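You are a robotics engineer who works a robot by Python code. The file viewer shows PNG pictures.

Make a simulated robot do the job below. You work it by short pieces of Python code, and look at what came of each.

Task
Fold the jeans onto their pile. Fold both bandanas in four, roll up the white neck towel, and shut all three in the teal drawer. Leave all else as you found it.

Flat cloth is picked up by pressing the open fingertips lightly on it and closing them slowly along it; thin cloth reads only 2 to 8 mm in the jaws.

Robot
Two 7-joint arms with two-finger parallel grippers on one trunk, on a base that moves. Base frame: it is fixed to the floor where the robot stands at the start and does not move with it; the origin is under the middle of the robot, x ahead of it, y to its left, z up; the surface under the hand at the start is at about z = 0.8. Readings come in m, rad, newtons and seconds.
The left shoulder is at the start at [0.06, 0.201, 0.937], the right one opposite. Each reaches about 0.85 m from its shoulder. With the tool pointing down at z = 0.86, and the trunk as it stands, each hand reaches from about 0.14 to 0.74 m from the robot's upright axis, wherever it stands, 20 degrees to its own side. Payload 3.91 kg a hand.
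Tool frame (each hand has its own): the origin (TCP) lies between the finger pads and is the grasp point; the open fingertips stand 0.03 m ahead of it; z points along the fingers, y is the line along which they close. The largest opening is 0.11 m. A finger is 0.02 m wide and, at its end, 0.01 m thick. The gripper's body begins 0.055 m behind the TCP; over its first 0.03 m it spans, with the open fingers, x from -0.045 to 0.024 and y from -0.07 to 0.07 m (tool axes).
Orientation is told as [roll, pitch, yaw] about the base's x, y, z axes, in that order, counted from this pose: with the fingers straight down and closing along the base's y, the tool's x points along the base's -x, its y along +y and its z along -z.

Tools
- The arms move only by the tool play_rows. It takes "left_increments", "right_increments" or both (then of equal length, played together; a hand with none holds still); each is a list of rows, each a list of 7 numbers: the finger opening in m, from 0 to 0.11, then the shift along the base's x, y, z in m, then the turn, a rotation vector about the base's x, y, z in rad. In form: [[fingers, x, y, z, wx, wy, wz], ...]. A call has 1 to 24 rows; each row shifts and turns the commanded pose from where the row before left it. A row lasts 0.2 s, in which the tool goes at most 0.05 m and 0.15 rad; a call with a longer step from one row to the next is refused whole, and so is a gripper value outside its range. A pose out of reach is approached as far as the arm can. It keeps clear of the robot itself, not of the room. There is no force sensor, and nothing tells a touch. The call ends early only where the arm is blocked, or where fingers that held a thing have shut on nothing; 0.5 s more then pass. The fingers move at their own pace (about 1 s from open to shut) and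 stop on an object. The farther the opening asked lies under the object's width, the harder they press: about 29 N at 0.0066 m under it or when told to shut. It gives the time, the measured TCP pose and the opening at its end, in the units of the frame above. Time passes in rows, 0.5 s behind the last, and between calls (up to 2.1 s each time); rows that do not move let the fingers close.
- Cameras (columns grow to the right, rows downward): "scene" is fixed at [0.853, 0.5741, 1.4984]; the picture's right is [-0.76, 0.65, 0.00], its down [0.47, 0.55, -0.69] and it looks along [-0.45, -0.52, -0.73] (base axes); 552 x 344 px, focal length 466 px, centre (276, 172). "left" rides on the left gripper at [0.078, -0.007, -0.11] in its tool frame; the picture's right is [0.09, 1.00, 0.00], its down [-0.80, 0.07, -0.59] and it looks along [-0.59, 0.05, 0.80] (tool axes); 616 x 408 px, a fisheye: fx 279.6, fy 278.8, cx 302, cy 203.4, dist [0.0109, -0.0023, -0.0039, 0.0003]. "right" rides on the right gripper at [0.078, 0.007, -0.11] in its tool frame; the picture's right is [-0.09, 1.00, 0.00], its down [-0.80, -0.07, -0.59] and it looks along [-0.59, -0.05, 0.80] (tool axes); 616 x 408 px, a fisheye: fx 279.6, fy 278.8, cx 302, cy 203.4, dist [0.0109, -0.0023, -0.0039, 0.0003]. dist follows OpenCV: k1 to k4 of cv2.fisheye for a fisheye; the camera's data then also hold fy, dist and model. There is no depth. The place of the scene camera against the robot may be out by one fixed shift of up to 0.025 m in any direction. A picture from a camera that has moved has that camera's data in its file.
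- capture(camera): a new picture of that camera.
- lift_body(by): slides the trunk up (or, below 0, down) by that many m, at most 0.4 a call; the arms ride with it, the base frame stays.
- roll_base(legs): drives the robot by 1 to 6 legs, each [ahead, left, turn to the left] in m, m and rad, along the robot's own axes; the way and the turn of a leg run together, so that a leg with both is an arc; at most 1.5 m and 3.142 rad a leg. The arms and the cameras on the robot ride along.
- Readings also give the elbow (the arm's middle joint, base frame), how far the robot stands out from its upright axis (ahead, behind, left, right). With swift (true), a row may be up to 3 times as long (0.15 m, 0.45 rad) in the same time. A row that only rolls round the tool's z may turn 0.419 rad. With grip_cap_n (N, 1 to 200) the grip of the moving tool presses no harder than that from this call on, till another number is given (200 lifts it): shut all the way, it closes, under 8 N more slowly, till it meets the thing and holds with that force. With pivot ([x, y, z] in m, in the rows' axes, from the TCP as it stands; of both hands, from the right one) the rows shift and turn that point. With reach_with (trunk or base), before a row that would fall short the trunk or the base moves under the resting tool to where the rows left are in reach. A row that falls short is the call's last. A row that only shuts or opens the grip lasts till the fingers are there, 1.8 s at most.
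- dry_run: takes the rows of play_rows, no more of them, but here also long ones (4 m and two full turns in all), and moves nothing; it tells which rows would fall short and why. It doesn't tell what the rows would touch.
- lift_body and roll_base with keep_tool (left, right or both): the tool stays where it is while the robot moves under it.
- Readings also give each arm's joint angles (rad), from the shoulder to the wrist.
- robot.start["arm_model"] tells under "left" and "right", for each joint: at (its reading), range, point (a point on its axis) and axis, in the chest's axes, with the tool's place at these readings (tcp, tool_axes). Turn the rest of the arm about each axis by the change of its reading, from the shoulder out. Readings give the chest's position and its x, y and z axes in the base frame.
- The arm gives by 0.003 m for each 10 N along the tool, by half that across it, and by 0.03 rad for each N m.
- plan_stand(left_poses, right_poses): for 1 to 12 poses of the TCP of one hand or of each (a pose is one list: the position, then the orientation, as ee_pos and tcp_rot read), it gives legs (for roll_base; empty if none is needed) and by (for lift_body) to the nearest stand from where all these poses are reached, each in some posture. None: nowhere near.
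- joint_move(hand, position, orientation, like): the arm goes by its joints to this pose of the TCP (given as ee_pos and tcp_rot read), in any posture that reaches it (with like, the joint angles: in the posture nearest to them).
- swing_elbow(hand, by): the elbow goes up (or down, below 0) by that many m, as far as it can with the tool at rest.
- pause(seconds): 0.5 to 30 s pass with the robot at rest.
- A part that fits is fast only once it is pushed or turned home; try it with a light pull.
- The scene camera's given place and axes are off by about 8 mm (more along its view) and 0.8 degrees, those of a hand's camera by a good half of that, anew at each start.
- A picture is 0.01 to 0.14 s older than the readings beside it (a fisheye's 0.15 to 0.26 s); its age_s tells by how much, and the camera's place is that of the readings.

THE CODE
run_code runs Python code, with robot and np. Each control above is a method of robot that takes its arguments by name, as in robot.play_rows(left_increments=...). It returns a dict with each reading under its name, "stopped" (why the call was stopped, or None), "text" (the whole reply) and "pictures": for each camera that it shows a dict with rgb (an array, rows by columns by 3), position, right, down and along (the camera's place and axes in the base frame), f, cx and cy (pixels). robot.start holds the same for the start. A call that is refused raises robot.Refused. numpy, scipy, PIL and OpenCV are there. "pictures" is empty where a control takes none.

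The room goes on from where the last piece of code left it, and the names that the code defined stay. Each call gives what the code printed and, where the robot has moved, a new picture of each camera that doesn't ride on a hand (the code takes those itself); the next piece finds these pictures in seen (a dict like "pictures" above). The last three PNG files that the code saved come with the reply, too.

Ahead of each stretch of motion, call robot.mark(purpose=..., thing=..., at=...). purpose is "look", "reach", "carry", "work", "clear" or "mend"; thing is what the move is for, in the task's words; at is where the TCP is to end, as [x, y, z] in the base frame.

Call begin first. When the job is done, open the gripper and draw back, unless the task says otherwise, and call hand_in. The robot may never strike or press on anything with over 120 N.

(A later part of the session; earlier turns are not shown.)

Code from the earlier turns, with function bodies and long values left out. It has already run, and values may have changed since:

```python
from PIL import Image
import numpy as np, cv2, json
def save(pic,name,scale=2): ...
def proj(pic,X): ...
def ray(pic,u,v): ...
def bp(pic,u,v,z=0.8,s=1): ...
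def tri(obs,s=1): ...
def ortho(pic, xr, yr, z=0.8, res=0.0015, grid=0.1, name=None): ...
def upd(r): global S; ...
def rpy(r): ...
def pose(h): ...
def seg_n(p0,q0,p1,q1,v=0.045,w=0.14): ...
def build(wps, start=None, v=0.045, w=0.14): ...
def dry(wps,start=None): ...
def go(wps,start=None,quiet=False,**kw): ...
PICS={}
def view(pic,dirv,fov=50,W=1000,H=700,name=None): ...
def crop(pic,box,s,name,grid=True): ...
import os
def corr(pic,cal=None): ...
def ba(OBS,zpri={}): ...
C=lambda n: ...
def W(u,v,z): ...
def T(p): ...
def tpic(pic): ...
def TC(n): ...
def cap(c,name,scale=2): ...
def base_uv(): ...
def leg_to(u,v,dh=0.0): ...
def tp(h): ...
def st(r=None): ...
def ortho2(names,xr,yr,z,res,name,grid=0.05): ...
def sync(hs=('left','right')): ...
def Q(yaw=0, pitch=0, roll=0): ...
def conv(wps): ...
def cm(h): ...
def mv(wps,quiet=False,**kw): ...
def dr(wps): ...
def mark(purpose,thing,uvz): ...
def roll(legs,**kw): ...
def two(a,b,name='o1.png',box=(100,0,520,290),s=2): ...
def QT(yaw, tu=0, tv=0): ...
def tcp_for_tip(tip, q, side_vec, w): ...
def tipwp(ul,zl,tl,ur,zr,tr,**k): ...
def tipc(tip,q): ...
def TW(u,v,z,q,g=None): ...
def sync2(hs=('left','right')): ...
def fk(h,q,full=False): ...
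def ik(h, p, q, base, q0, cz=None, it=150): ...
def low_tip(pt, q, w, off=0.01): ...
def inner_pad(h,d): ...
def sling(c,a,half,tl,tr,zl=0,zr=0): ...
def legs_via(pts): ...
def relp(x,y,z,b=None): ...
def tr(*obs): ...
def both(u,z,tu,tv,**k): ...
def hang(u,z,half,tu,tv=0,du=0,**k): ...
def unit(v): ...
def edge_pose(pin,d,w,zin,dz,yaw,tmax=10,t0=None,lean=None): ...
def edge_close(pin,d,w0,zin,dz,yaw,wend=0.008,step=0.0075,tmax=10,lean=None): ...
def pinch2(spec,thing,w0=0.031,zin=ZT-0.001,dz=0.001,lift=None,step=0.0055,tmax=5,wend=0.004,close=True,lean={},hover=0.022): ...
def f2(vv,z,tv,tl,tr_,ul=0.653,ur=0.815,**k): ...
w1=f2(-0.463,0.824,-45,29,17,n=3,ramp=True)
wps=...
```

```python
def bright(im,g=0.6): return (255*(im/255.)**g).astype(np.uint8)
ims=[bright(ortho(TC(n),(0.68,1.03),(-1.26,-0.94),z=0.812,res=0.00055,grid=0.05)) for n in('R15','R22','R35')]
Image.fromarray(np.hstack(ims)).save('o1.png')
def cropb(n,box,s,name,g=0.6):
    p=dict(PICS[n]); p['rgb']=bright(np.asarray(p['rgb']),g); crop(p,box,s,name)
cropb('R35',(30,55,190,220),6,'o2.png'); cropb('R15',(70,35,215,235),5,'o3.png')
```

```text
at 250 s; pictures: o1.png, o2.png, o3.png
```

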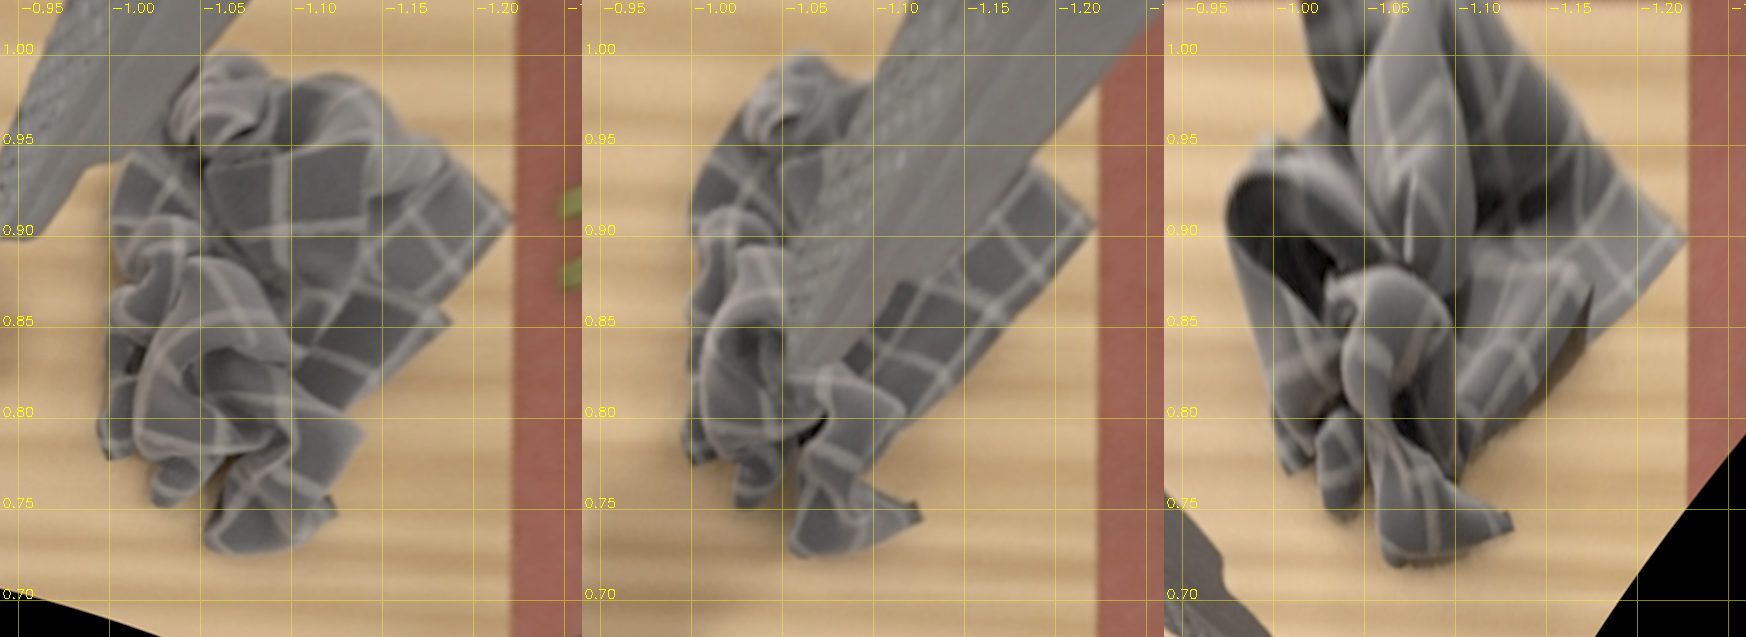

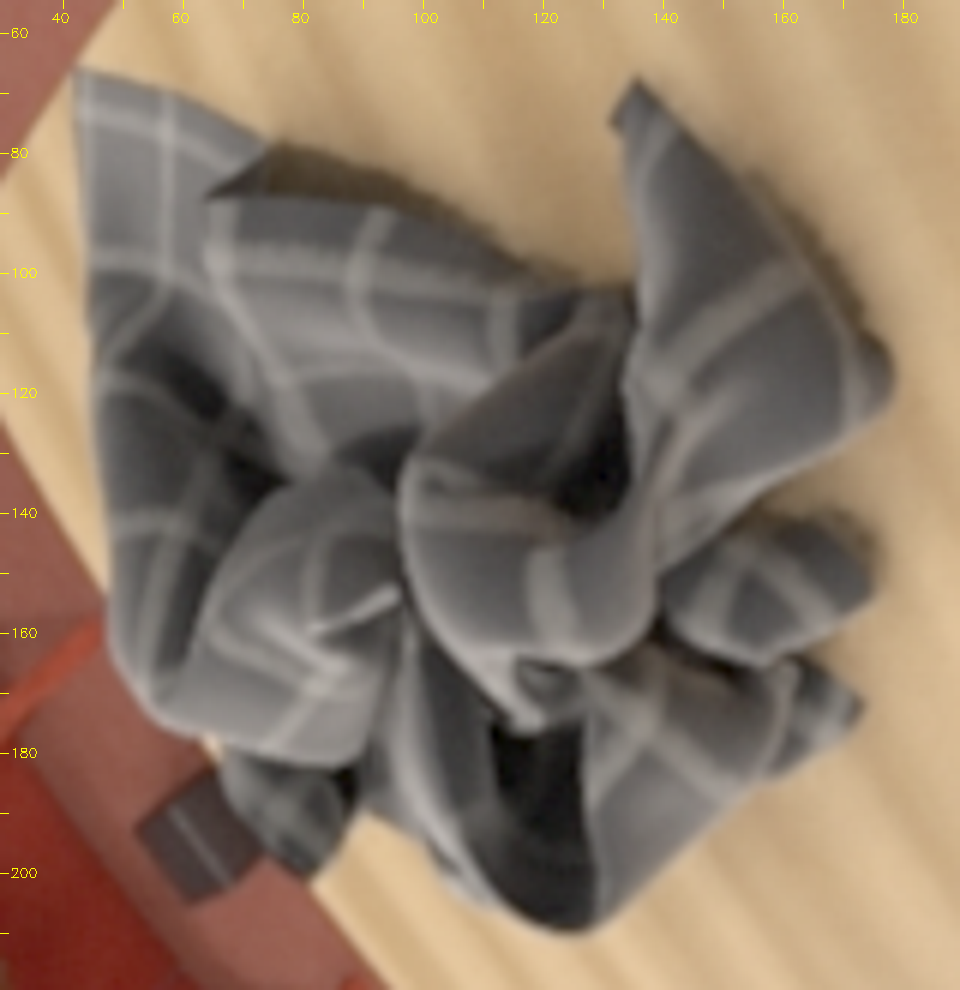

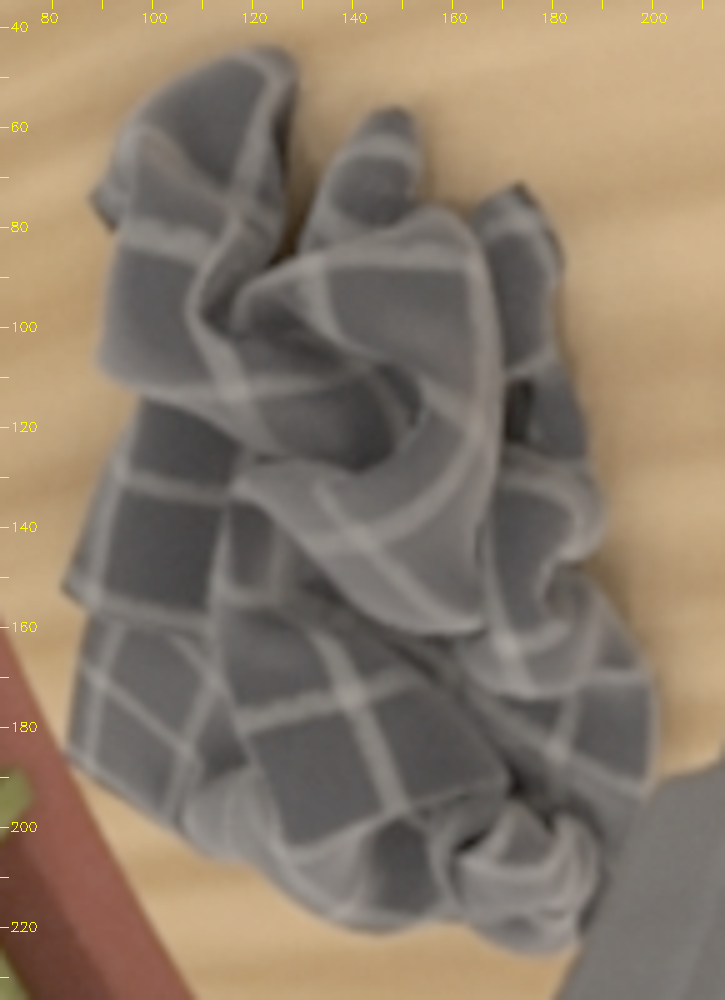

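```python
mark("reach","dark bandana",[0.85,-1.16,0.95])
roll([leg_to(0.30,-0.825)])
wps=[dict(L=([0.80,-1.04,0.97],QT(-75,8,-25),0.05),R=([0.86,-1.26,1.0],QT(60,10,5),0.034))]
if dr(wps): mv(wps)
cap('left','L61',0); cap('right','R61',0)
cropb('L61',(60,0,560,290),3,'o1.png'); cropb('R61',(60,0,560,290),3,'o2.png')
```

```text
t 253.0 stopped None base uv [ 0.2946 -0.8263  0.0057] chest z 1.1174
  left [ 0.72   -0.7016  1.0495] [-0.007  -0.087   0.0007] w 0.0283 q [0.374, 0.562, 0.918, 1.908, -0.878, 1.155, 0.955] el [ 0.52 -0.47  1.36]
  right [ 0.7992 -1.0415  1.0508] [-0.002   0.007   0.0037] w 0.0281 q [-0.579, 0.642, -0.744, 1.56, 0.077, 1.063, -0.091] el [ 0.53 -1.02  1.41]
every row is in reach
t 256.2 stopped None base uv [ 0.2946 -0.8263  0.0057] chest z 1.1173
  left [ 0.801  -1.0387  0.97  ] [ 0.016  -0.457  -1.3153] w 0.0504 q [-0.171, 1.367, 0.967, 1.246, -1.253, 0.963, -0.035] el [ 0.68 -0.66  1.2 ]
  right [ 0.86   -1.2583  1.0004] [-0.108  -0.154   1.0567] w 0.034 q [0.208, 0.693, -0.347, 1.225, 0.066, 0.976, -1.557] el [ 0.57 -1.16  1.35]
  err right [-0.0274  1.7425  0.4   ] mm 0.009
  err left [1.0169 1.3106 0.    ] mm 0.008
at 256 s; pictures: scene, o1.png, o2.png
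```

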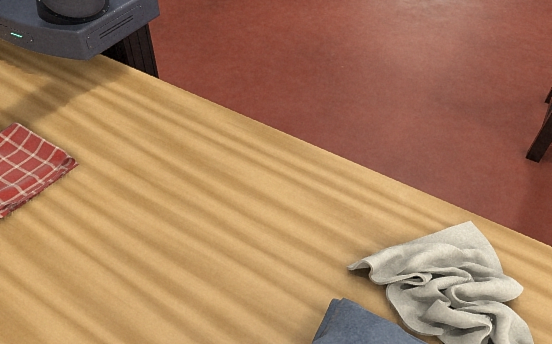

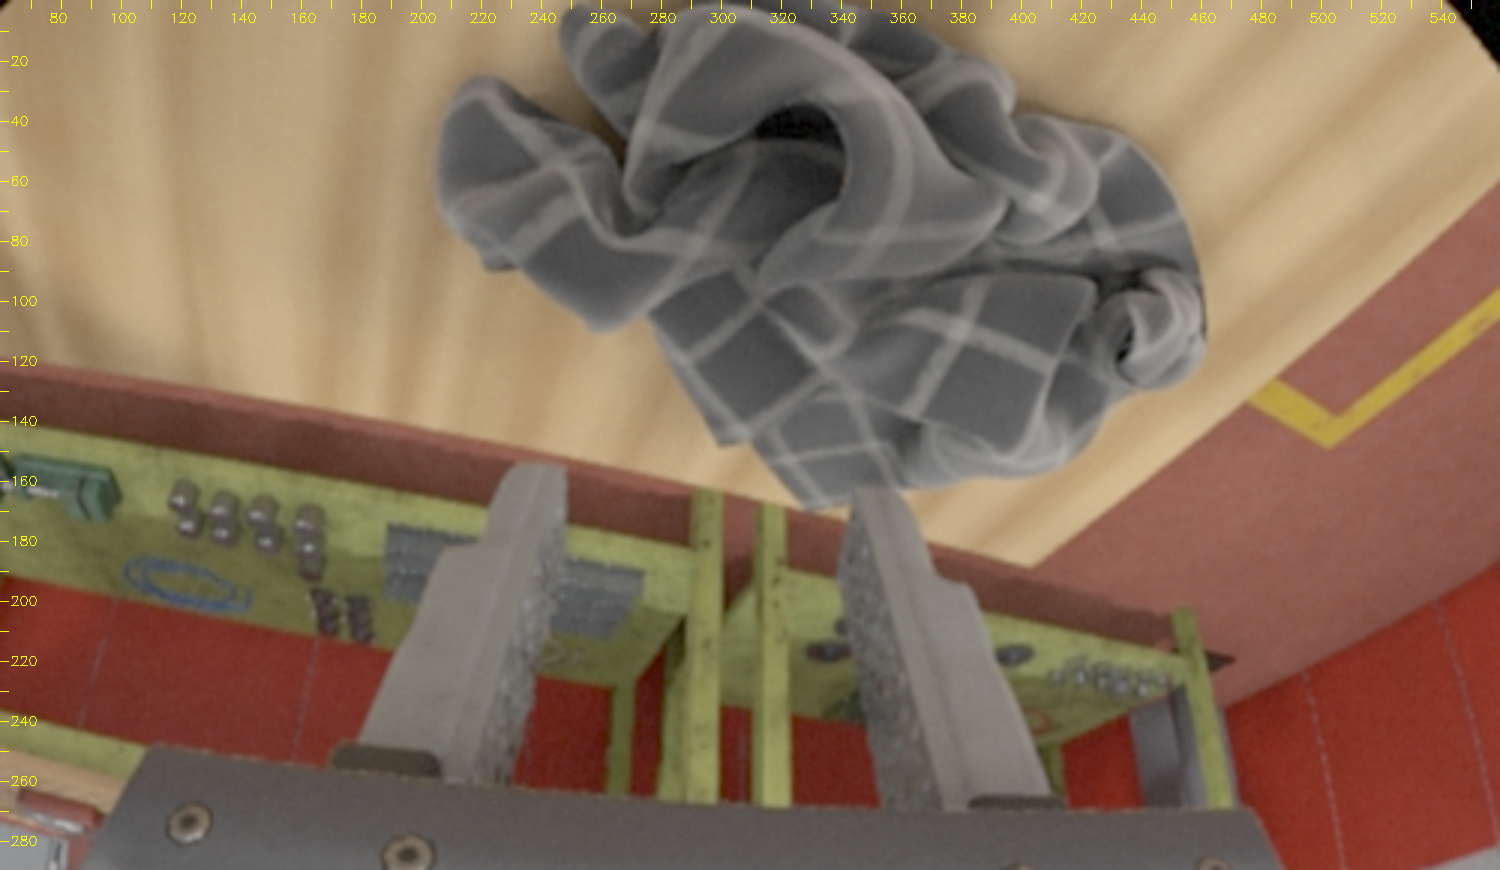

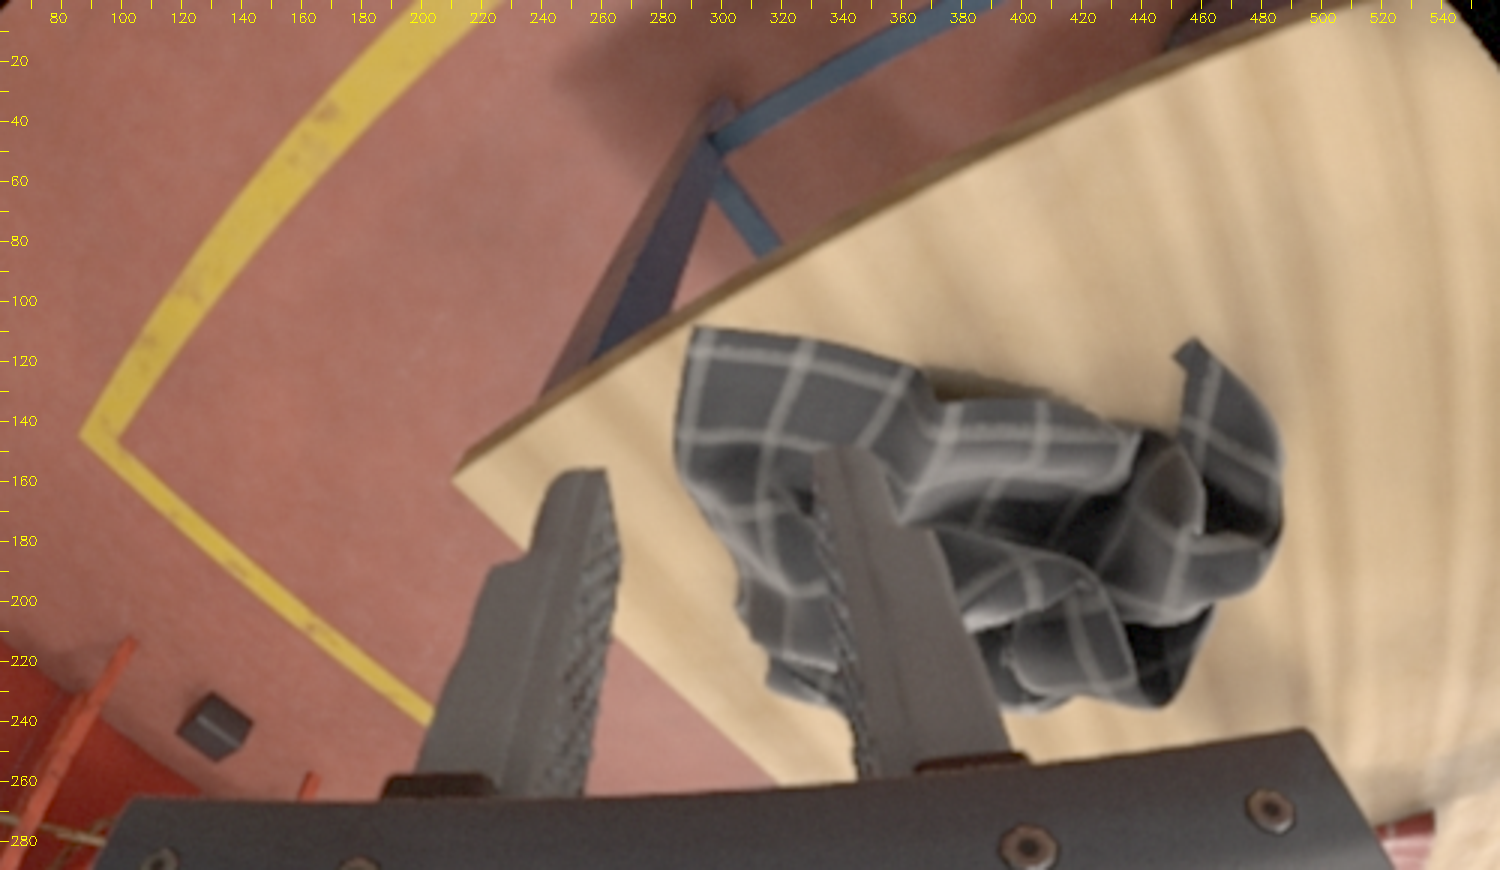

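```python
print('tip',tr(('R61',457.5,112),('R35',135.5,68),('L61',221,90)))
print('tip2',tr(('R61',450,118),('R35',131.5,74.5)))
print('P',tr(('R61',291,108),('L61',327,169),('R35',42,66)),T(bp(C('R61'),291,108,0.802)))
print('cross',tr(('R61',460,140),('R35',140,118),('R15',99,62)))
print('bend',tr(('R35',176,115),('L61',220,25),('R15',124,45)))
cropb('R61',(420,100,500,190),10,'a.png'); cropb('R22',(170,80,250,170),10,'b.png');cropb('R39',(120,125,200,185),10,'c.png'); cropb('R44',(30,30,110,120),10,'d.png')
def hs(files,name):
    ims=[np.array(Image.open(f)) for f in files]; h=max(i.shape[0] for i in ims)
    for f in files: os.remove(f)
    Image.fromarray(np.hstack([np.pad(i,((0,h-i.shape[0]),(0,4),(0,0))) for i in ims])).save(name)
hs(['a.png','b.png'],'o1.png'); hs(['c.png','d.png'],'o2.png')
```

```text
tip (array([ 0.7465, -1.1321,  0.802 ]), array([0.0003, 0.0019, 0.002 ]))
tip2 (array([ 0.758 , -1.1297,  0.8027]), array([0.0002, 0.0002]))
P (array([ 0.9128, -1.2315,  0.8015]), array([0.001 , 0.0026, 0.0018])) [ 0.9137 -1.2316  0.802 ]
cross (array([ 0.7497, -1.0927,  0.8193]), array([0.0127, 0.0118, 0.0119]))
bend (array([ 0.7306, -1.0628,  0.7976]), array([0.0036, 0.0061, 0.0041]))
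at 256 s; pictures: o1.png, o2.png
```

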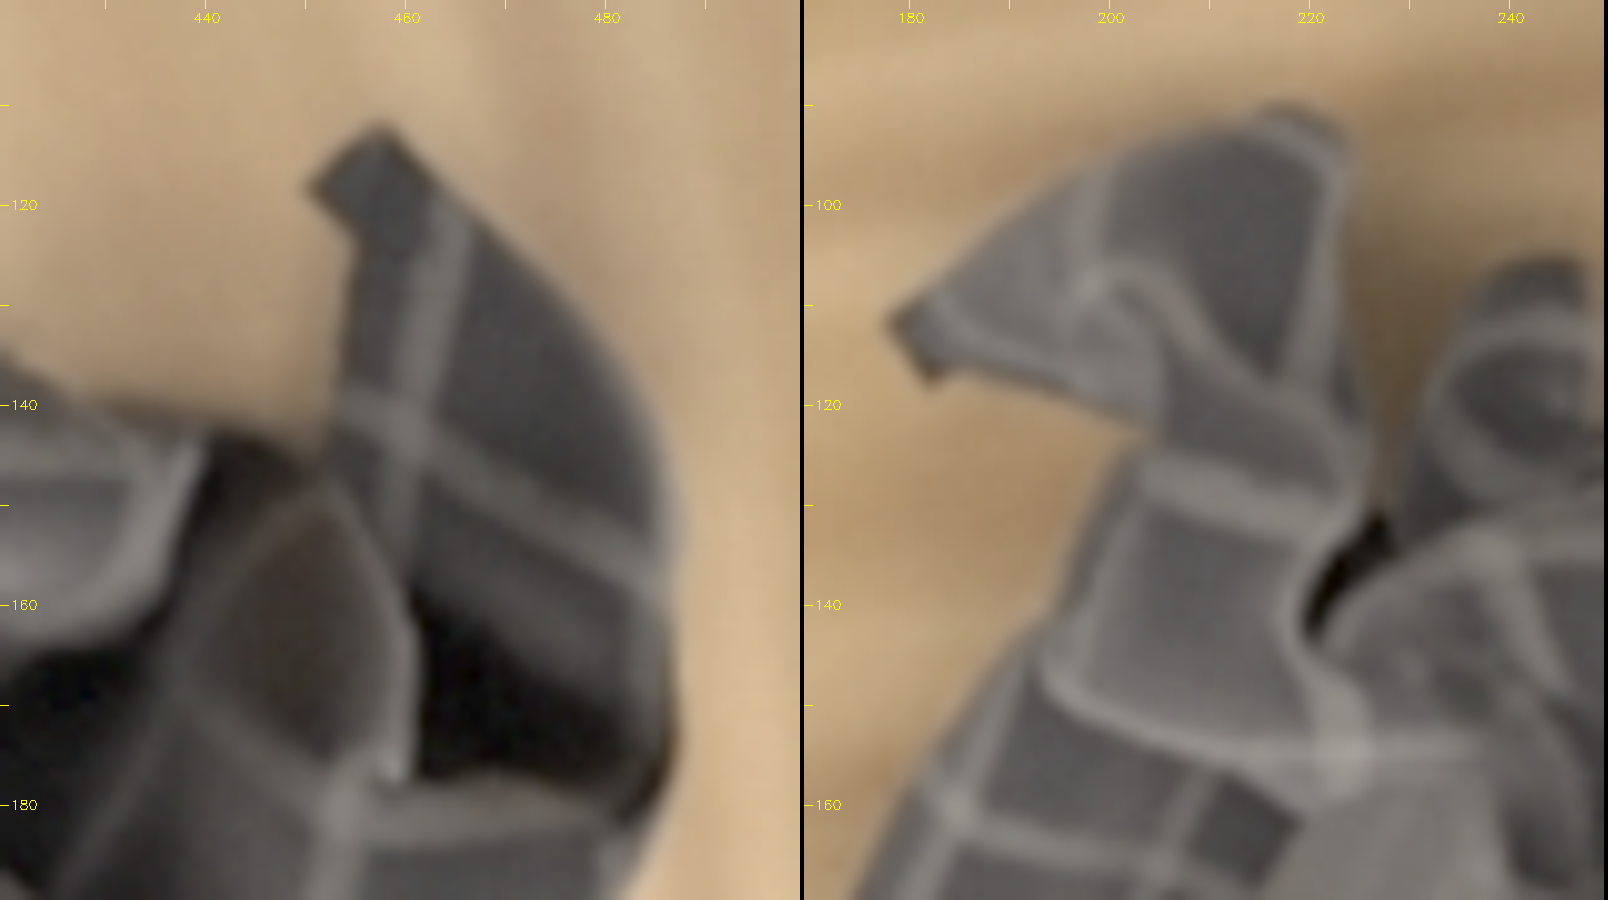

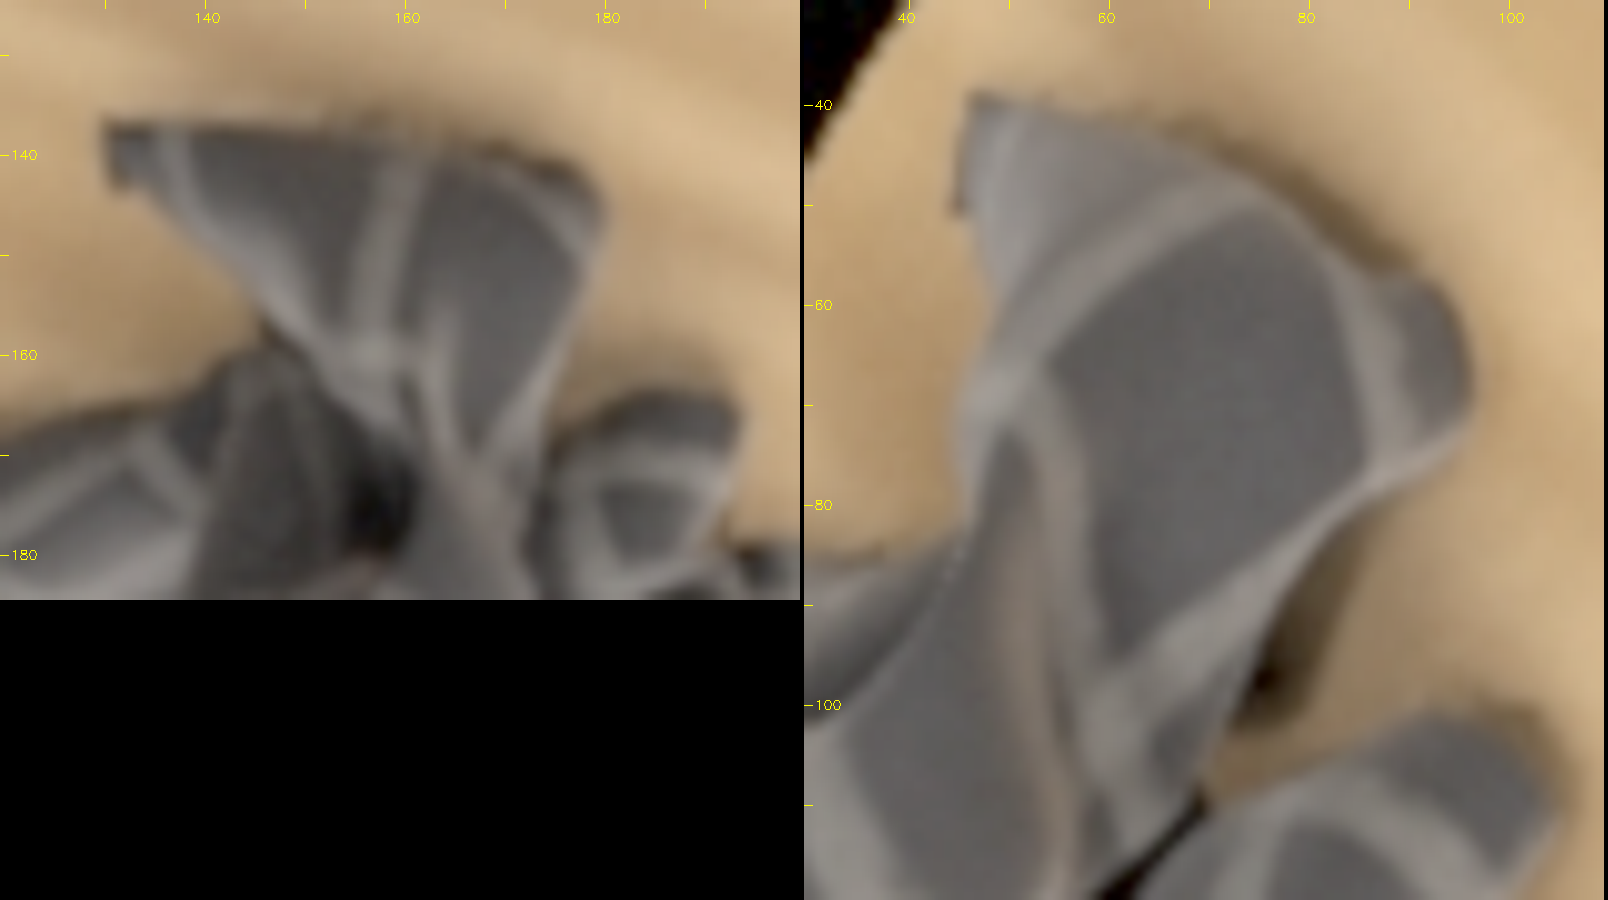

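```python
sync2()
qT=QT(78,4,-11)
wps=[dict(L=([0.76,-1.07,0.96],QT(0,6,-18),0.04),R=([0.89,-1.235,0.99],QT(100,10,0))),dict(L=TW(0.748,-1.123,0.87,qT),R=([0.905,-1.21,0.99],QT(135,6,0))),dict(L=TW(0.748,-1.123,0.835,qT),n=2)]
if dr(wps):
    mark("reach","dark bandana",wps[-1]['L'][0]); mv(wps)
cap('left','L62',0); cap('right','R62',0)
cropb('L62',(100,0,520,290),2,'a.png'); cropb('R62',(100,0,520,290),2,'b.png'); hs(['a.png','b.png'],'o1.png')
```

```text
every row is in reach
t 261.0 stopped None base uv [ 0.2946 -0.8263  0.0057] chest z 1.1182
  left [ 0.7465 -1.1169  0.8623] [-0.108   0.175   1.3537] w 0.0403 q [-0.588, 1.571, 0.565, 0.892, -0.941, 0.976, 2.615] el [ 0.64 -0.8   1.18]
  right [ 0.9049 -1.2094  0.9893] [-0.079   0.072   2.3567] w 0.034 q [0.199, 0.815, -0.133, 1.08, -0.234, 1.056, -2.562] el [ 0.6  -1.15  1.32]
  err right [-0.0984  0.6395 -0.7   ] mm 0.006
  err left [ 0.5849  0.42   -2.0762] mm 0.003
at 261 s; pictures: scene, o1.png
```

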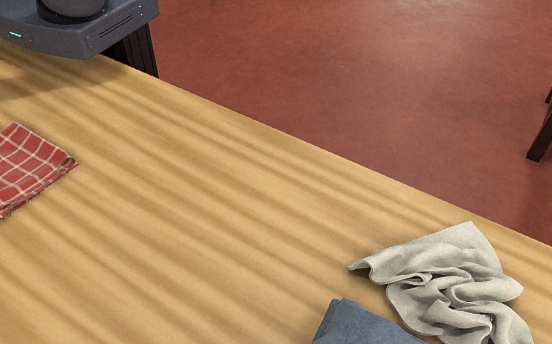

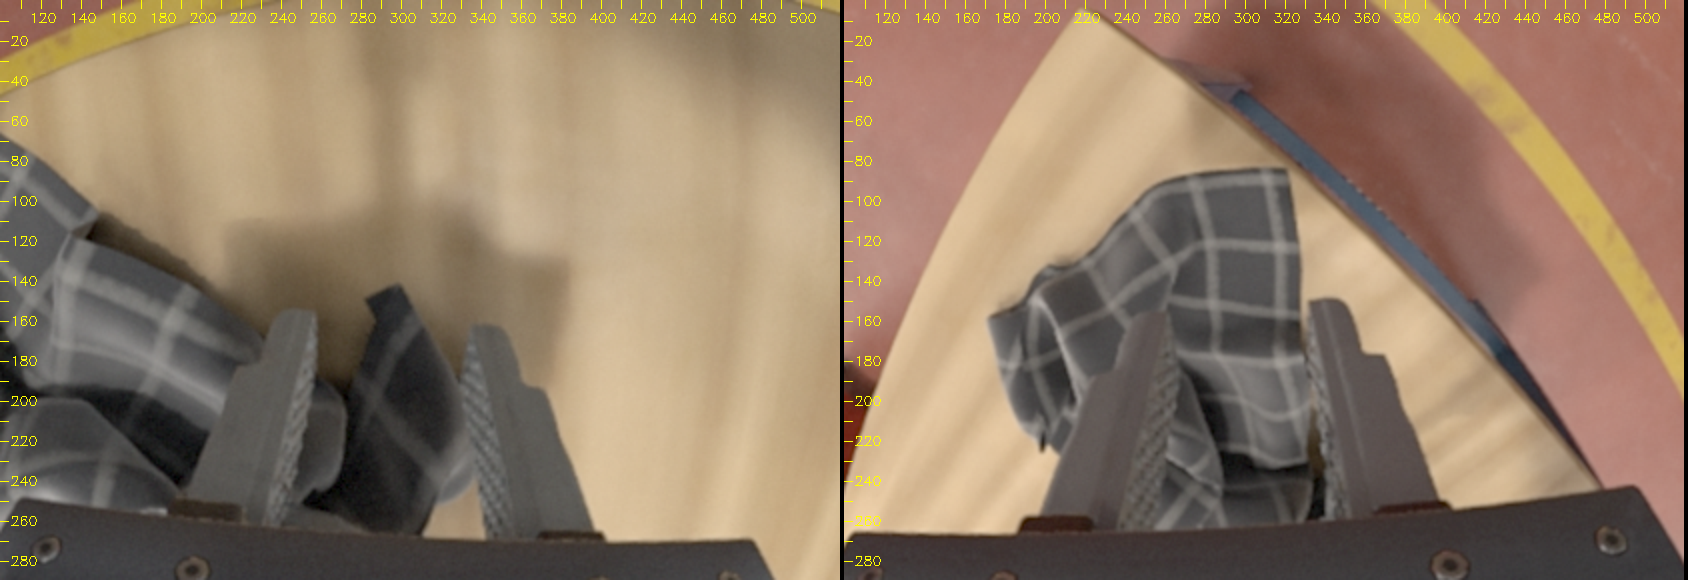

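```python
import inspect
st()
cap('left','L63',2); cap('right','R63',2)
```

```text
t 261.0 stopped None base uv [ 0.2946 -0.8263  0.0057] chest z 1.1182
  left [ 0.7465 -1.1169  0.8623] [-0.108   0.175   1.3537] w 0.0403 q [-0.588, 1.571, 0.565, 0.892, -0.941, 0.976, 2.615] el [ 0.64 -0.8   1.18]
  right [ 0.9049 -1.2094  0.9893] [-0.079   0.072   2.3567] w 0.034 q [0.199, 0.815, -0.133, 1.08, -0.234, 1.056, -2.562] el [ 0.6  -1.15  1.32]
at 261 s; pictures: L63.png, R63.png
```

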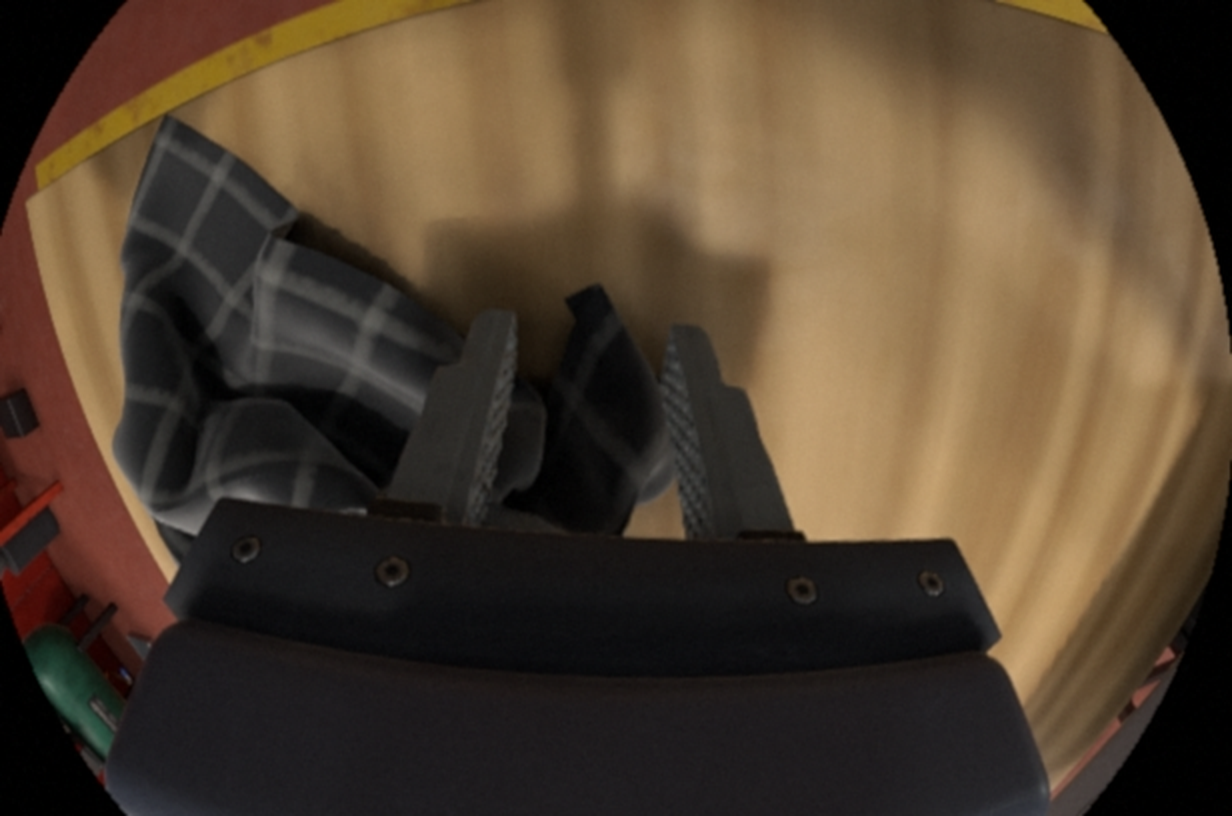

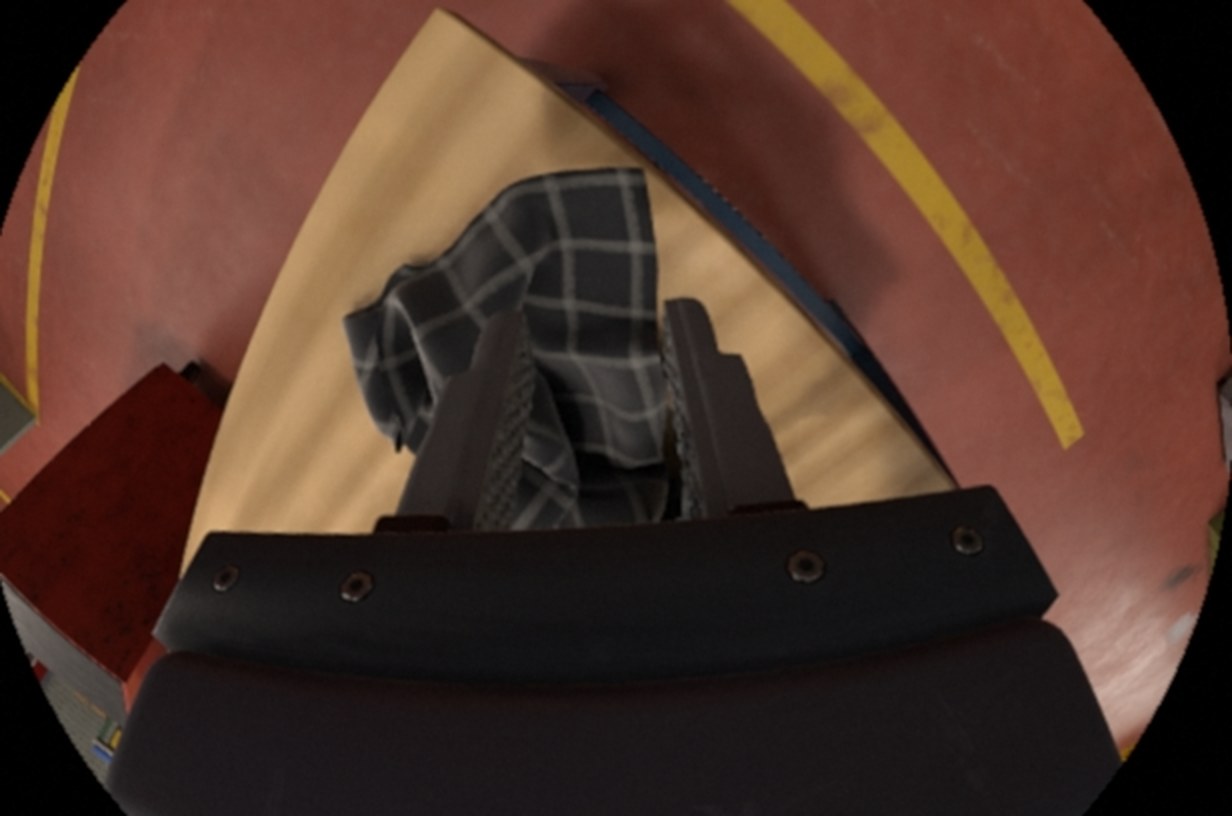

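```python
qT=QT(78,2,-11)
w=[dict(L=TW(0.749,-1.122,0.8055,qT,0.036),n=3)]
w2=[dict(L=TW(0.749,-1.122,0.8045,qT,0.02),n=1),dict(L=TW(0.749,-1.122,0.8035,qT,0.0),n=3),dict(L=TW(0.749,-1.122,0.8035,qT,0.0),n=2)]
if dr(w+w2):
    mark("reach","dark bandana",(0.749,-1.117,0.835)); mv(w)
    cap('left','L64',2)
    mark("work","dark bandana",(0.749,-1.117,0.833)); mv(w2)
    cap('left','L65',2)
```

```text
every row is in reach
t 262.1 stopped None base uv [ 0.2946 -0.8263  0.0057] chest z 1.1182
  left [ 0.7476 -1.1154  0.833 ] [-0.07    0.182   1.3587] w 0.0363 q [-0.574, 1.639, 0.565, 0.831, -0.918, 0.97, 2.564] el [ 0.64 -0.81  1.16]
  right [ 0.9048 -1.2092  0.9894] [-0.079   0.073   2.3547] w 0.034 q [0.199, 0.815, -0.133, 1.08, -0.234, 1.056, -2.56] el [ 0.6  -1.15  1.32]
  err left [-0.3368  0.8311 -1.9307] mm 0.006
t 263.7 stopped None base uv [ 0.2946 -0.8263  0.0057] chest z 1.1182
  left [ 0.7479 -1.116   0.8318] [-0.073   0.178   1.3567] w 0.0021 q [-0.578, 1.642, 0.562, 0.827, -0.92, 0.969, 2.566] el [ 0.64 -0.81  1.16]
  right [ 0.9049 -1.2094  0.9894] [-0.079   0.072   2.3547] w 0.034 q [0.199, 0.815, -0.133, 1.079, -0.234, 1.056, -2.56] el [ 0.6  -1.15  1.32]
  err left [-0.0877  0.3232 -1.1307] mm 0.003
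at 264 s; pictures: scene, L64.png, L65.png
```

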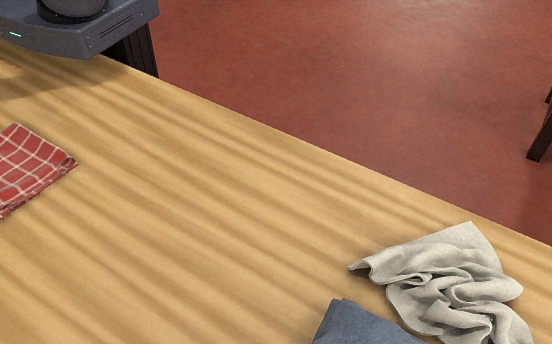

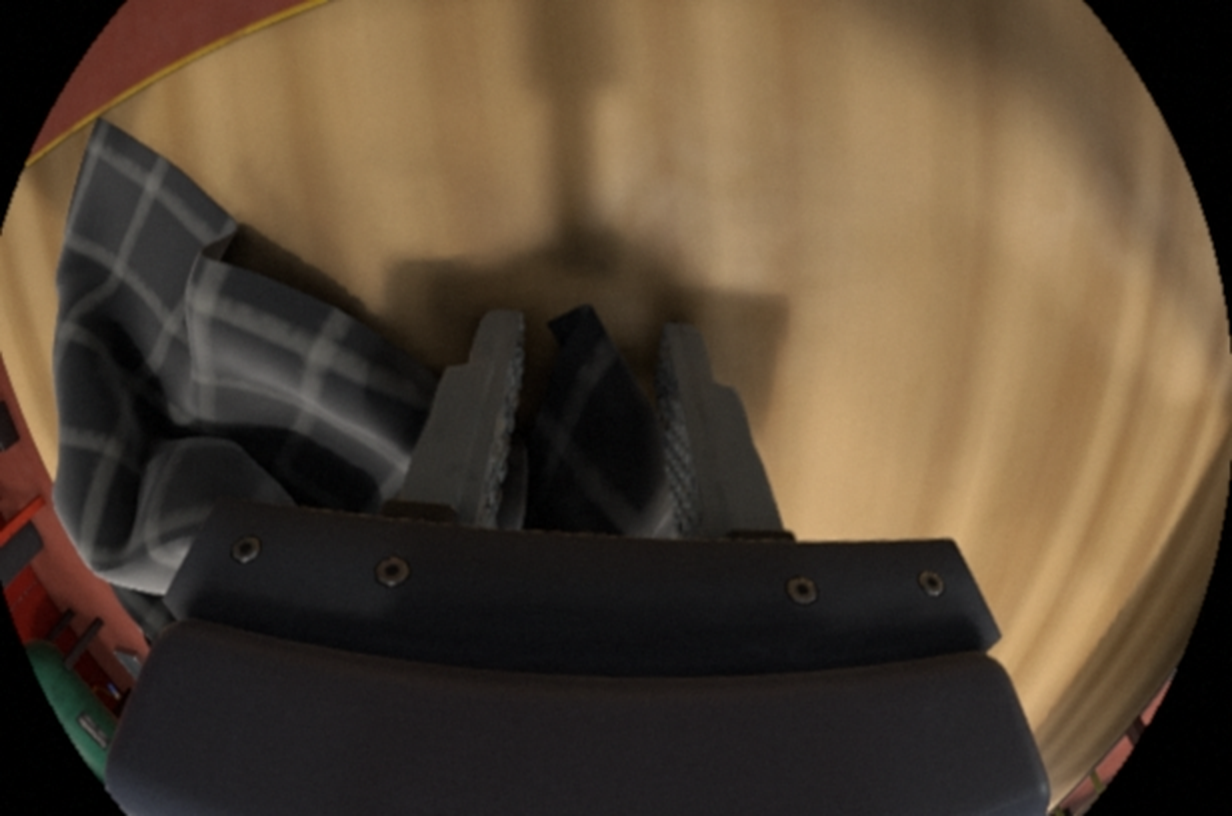

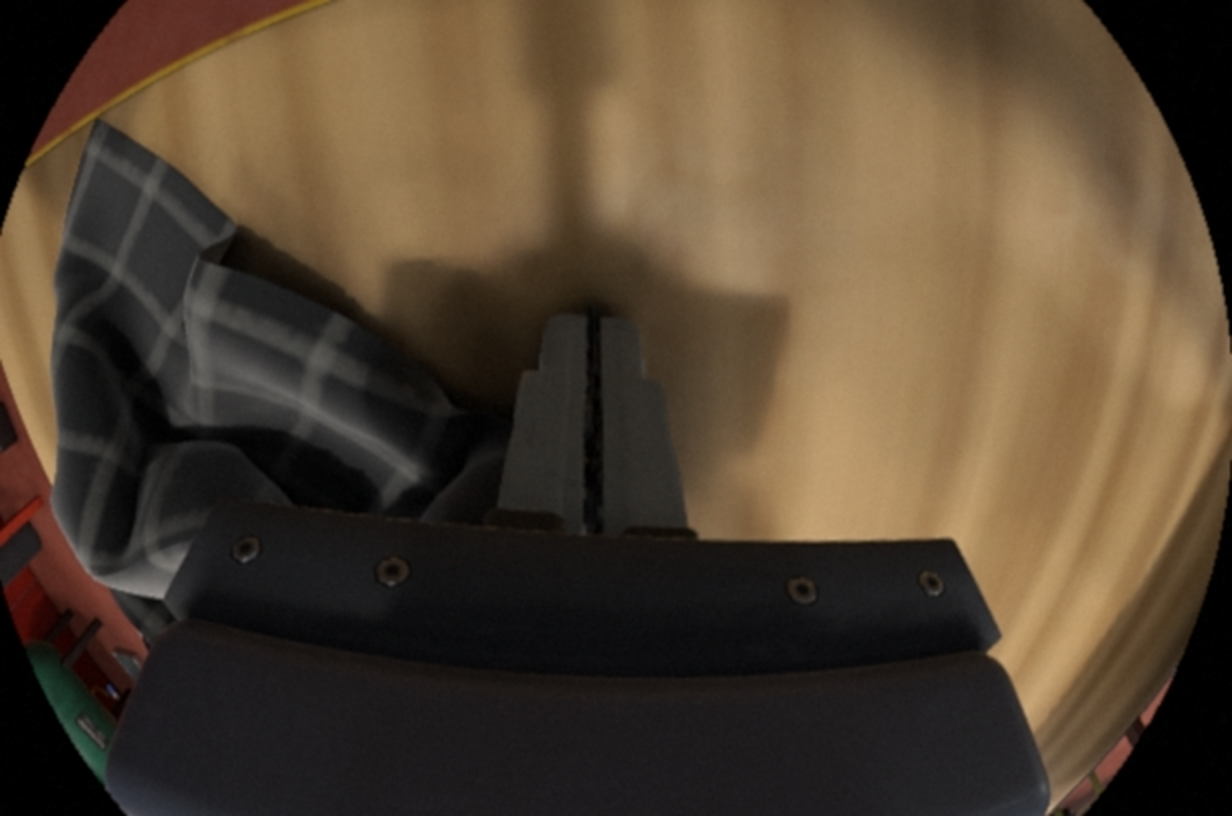

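```python
cap('right','R66',0)
ortho(TC('R66'),(0.82,1.05),(-1.28,-1.05),0.802,0.0003,0.02,'o.png')
p0,q0=edge_pose((0.9229,-1.2028),unit((0.67,0.74)),0.033,0.8,0.001,138,5)
print(p0); dr([dict(R=(p0+[0,0,0.022],q0,0.033)),dict(R=(p0,q0,0.033))])
```

```text
[ 0.9113 -1.2157  0.8295]
every row is in reach
at 264 s; pictures: scene, o.png
```

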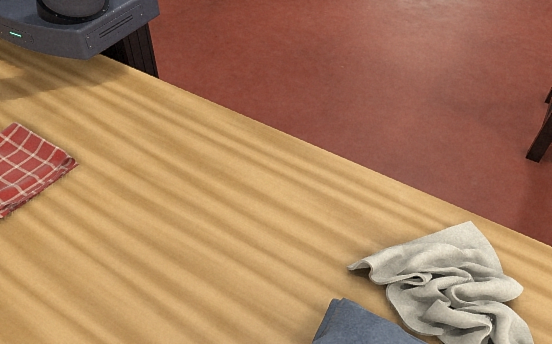

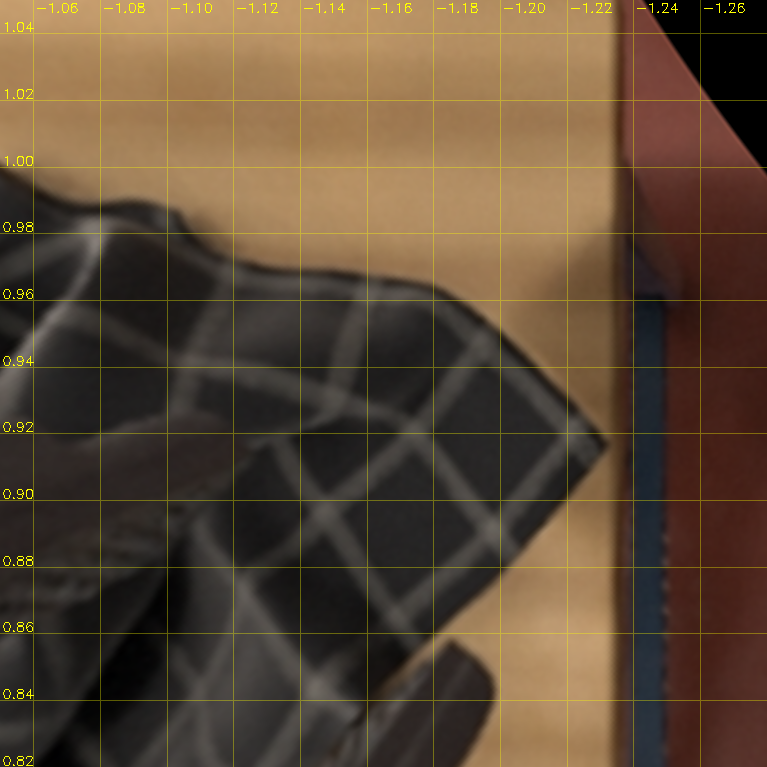

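```python
w2=pinch2({'R':((0.9232,-1.2028),(0.67,0.74),138)},"dark bandana",w0=0.033,close=False)
cap('right','R67',2)
```

```text
every row is in reach
t 265.4 stopped None base uv [ 0.2946 -0.8263  0.0057] chest z 1.1184
  left [ 0.7474 -1.1159  0.8319] [-0.073   0.18    1.3567] w 0.0021 q [-0.578, 1.642, 0.562, 0.827, -0.92, 0.969, 2.566] el [ 0.64 -0.81  1.16]
  right [ 0.9117 -1.2153  0.831 ] [-0.028   0.      2.4087] w 0.034 q [0.316, 1.159, -0.103, 0.902, -0.255, 0.96, -2.63] el [ 0.65 -1.17  1.21]
  err right [0.0367 0.3963 1.4569] mm 0.001
at 265 s; pictures: scene, R67.png
```

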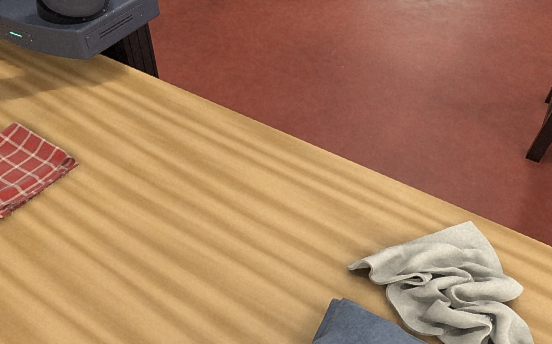

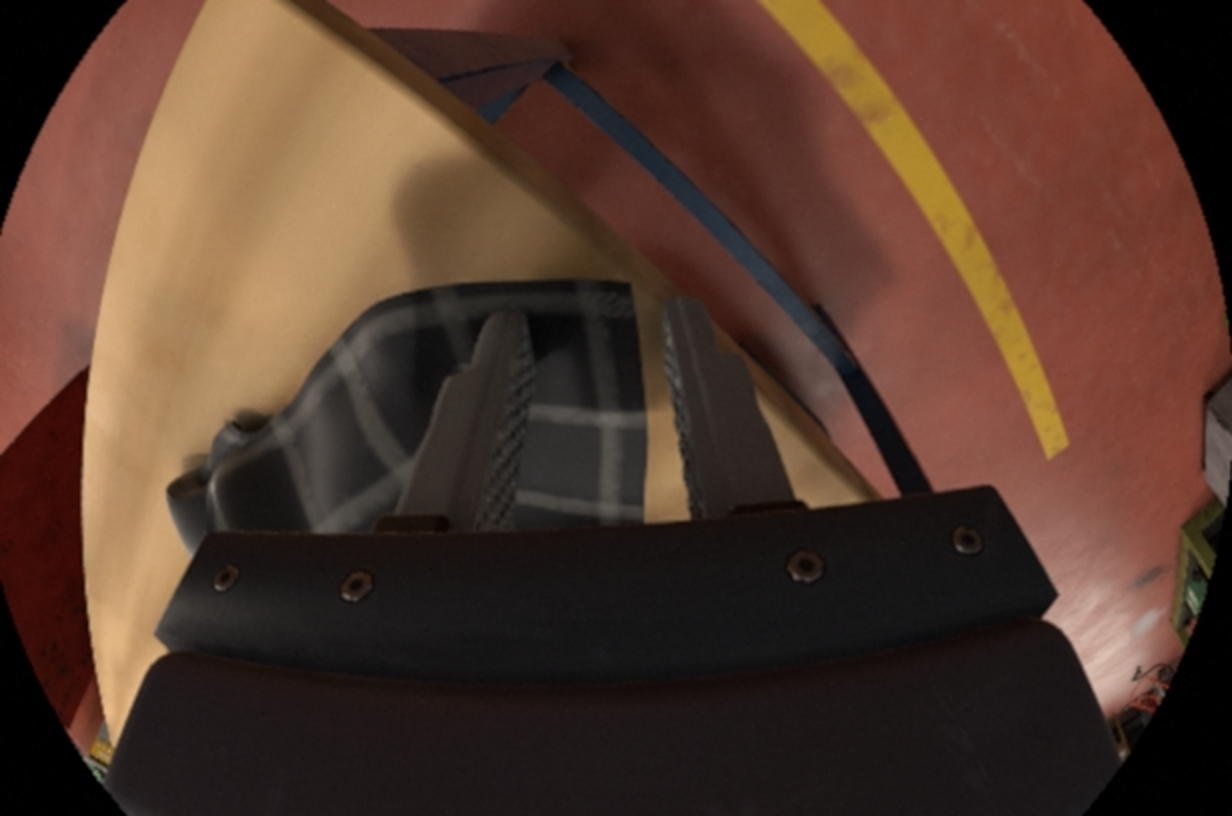

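```python
mark("work","dark bandana",w2[-1]['R'][0]); mv(w2)
cap('right','R68',2)
```

```text
t 268.1 stopped None base uv [ 0.2946 -0.8263  0.0057] chest z 1.1182
  left [ 0.7475 -1.1159  0.8318] [-0.073   0.18    1.3567] w 0.0021 q [-0.578, 1.642, 0.562, 0.827, -0.918, 0.969, 2.564] el [ 0.64 -0.81  1.16]
  right [ 0.9202 -1.2064  0.8312] [-0.094  -0.002   2.4087] w 0.0021 q [0.337, 1.159, -0.063, 0.899, -0.227, 0.935, -2.655] el [ 0.65 -1.17  1.21]
  err right [ 0.0544 -0.2216  1.1885] mm 0.007
at 268 s; pictures: scene, R68.png
```

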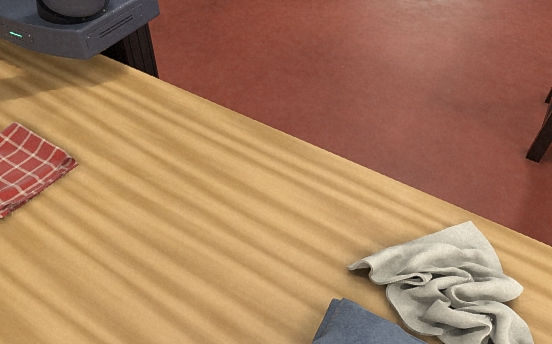

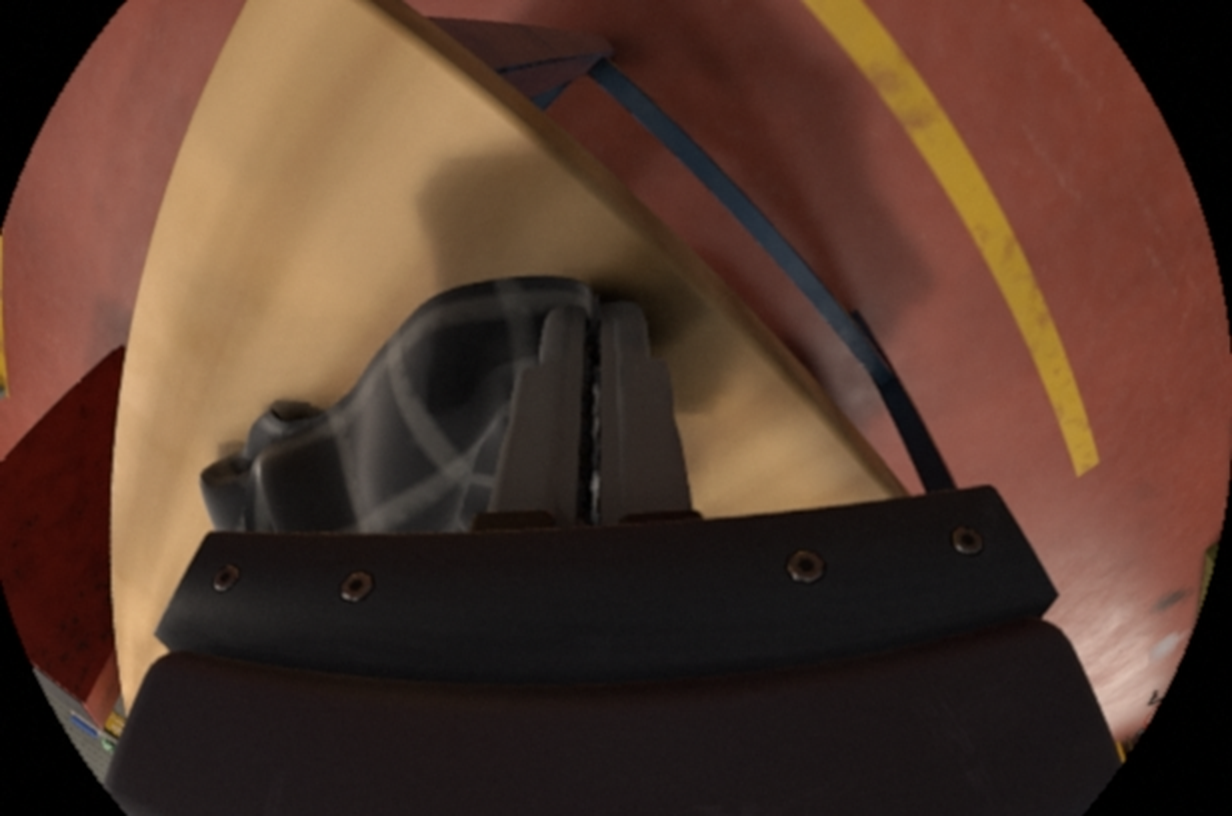

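```python
vc=-0.95
wps=[dict(L=TW(0.745,-1.10,0.87,QT(55,4,-8)),R=TW(0.915,-1.195,0.87,QT(132,4,0))),
     dict(L=TW(0.74,-1.00,0.98,QT(0,8,-4)),R=TW(0.89,-1.17,0.98,QT(116,10,0))),
     dict(L=TW(0.79,-0.88,1.08,QT(-52,15,0)),R=TW(0.87,-1.14,1.08,QT(100,17,0))),
     hang(0.86,1.16,0.165,24)]
if dr(wps):
    mark("work","dark bandana",(0.85,-0.95,1.19)); mv(wps)
    cap('left','L69',2); cap('right','R69',2)
```

```text
every row is in reach
t 273.6 stopped None base uv [ 0.2946 -0.8263  0.0057] chest z 1.1177
  left [ 0.8473 -0.7849  1.1853] [ 0.415   0.003  -1.5703] w 0.0021 q [0.072, 0.763, 1.056, 1.365, -1.203, 1.443, -0.583] el [ 0.59 -0.53  1.34]
  right [ 0.8476 -1.1135  1.1879] [-0.417  -0.007   1.5747] w 0.0021 q [-0.244, 0.298, -0.295, 1.449, -0.264, 0.979, -1.567] el [ 0.45 -1.12  1.43]
  err right [-0.1663  1.5146  0.4936] mm 0.008
  err left [-0.518   0.0874 -2.1064] mm 0.005
at 274 s; pictures: scene, L69.png, R69.png
```

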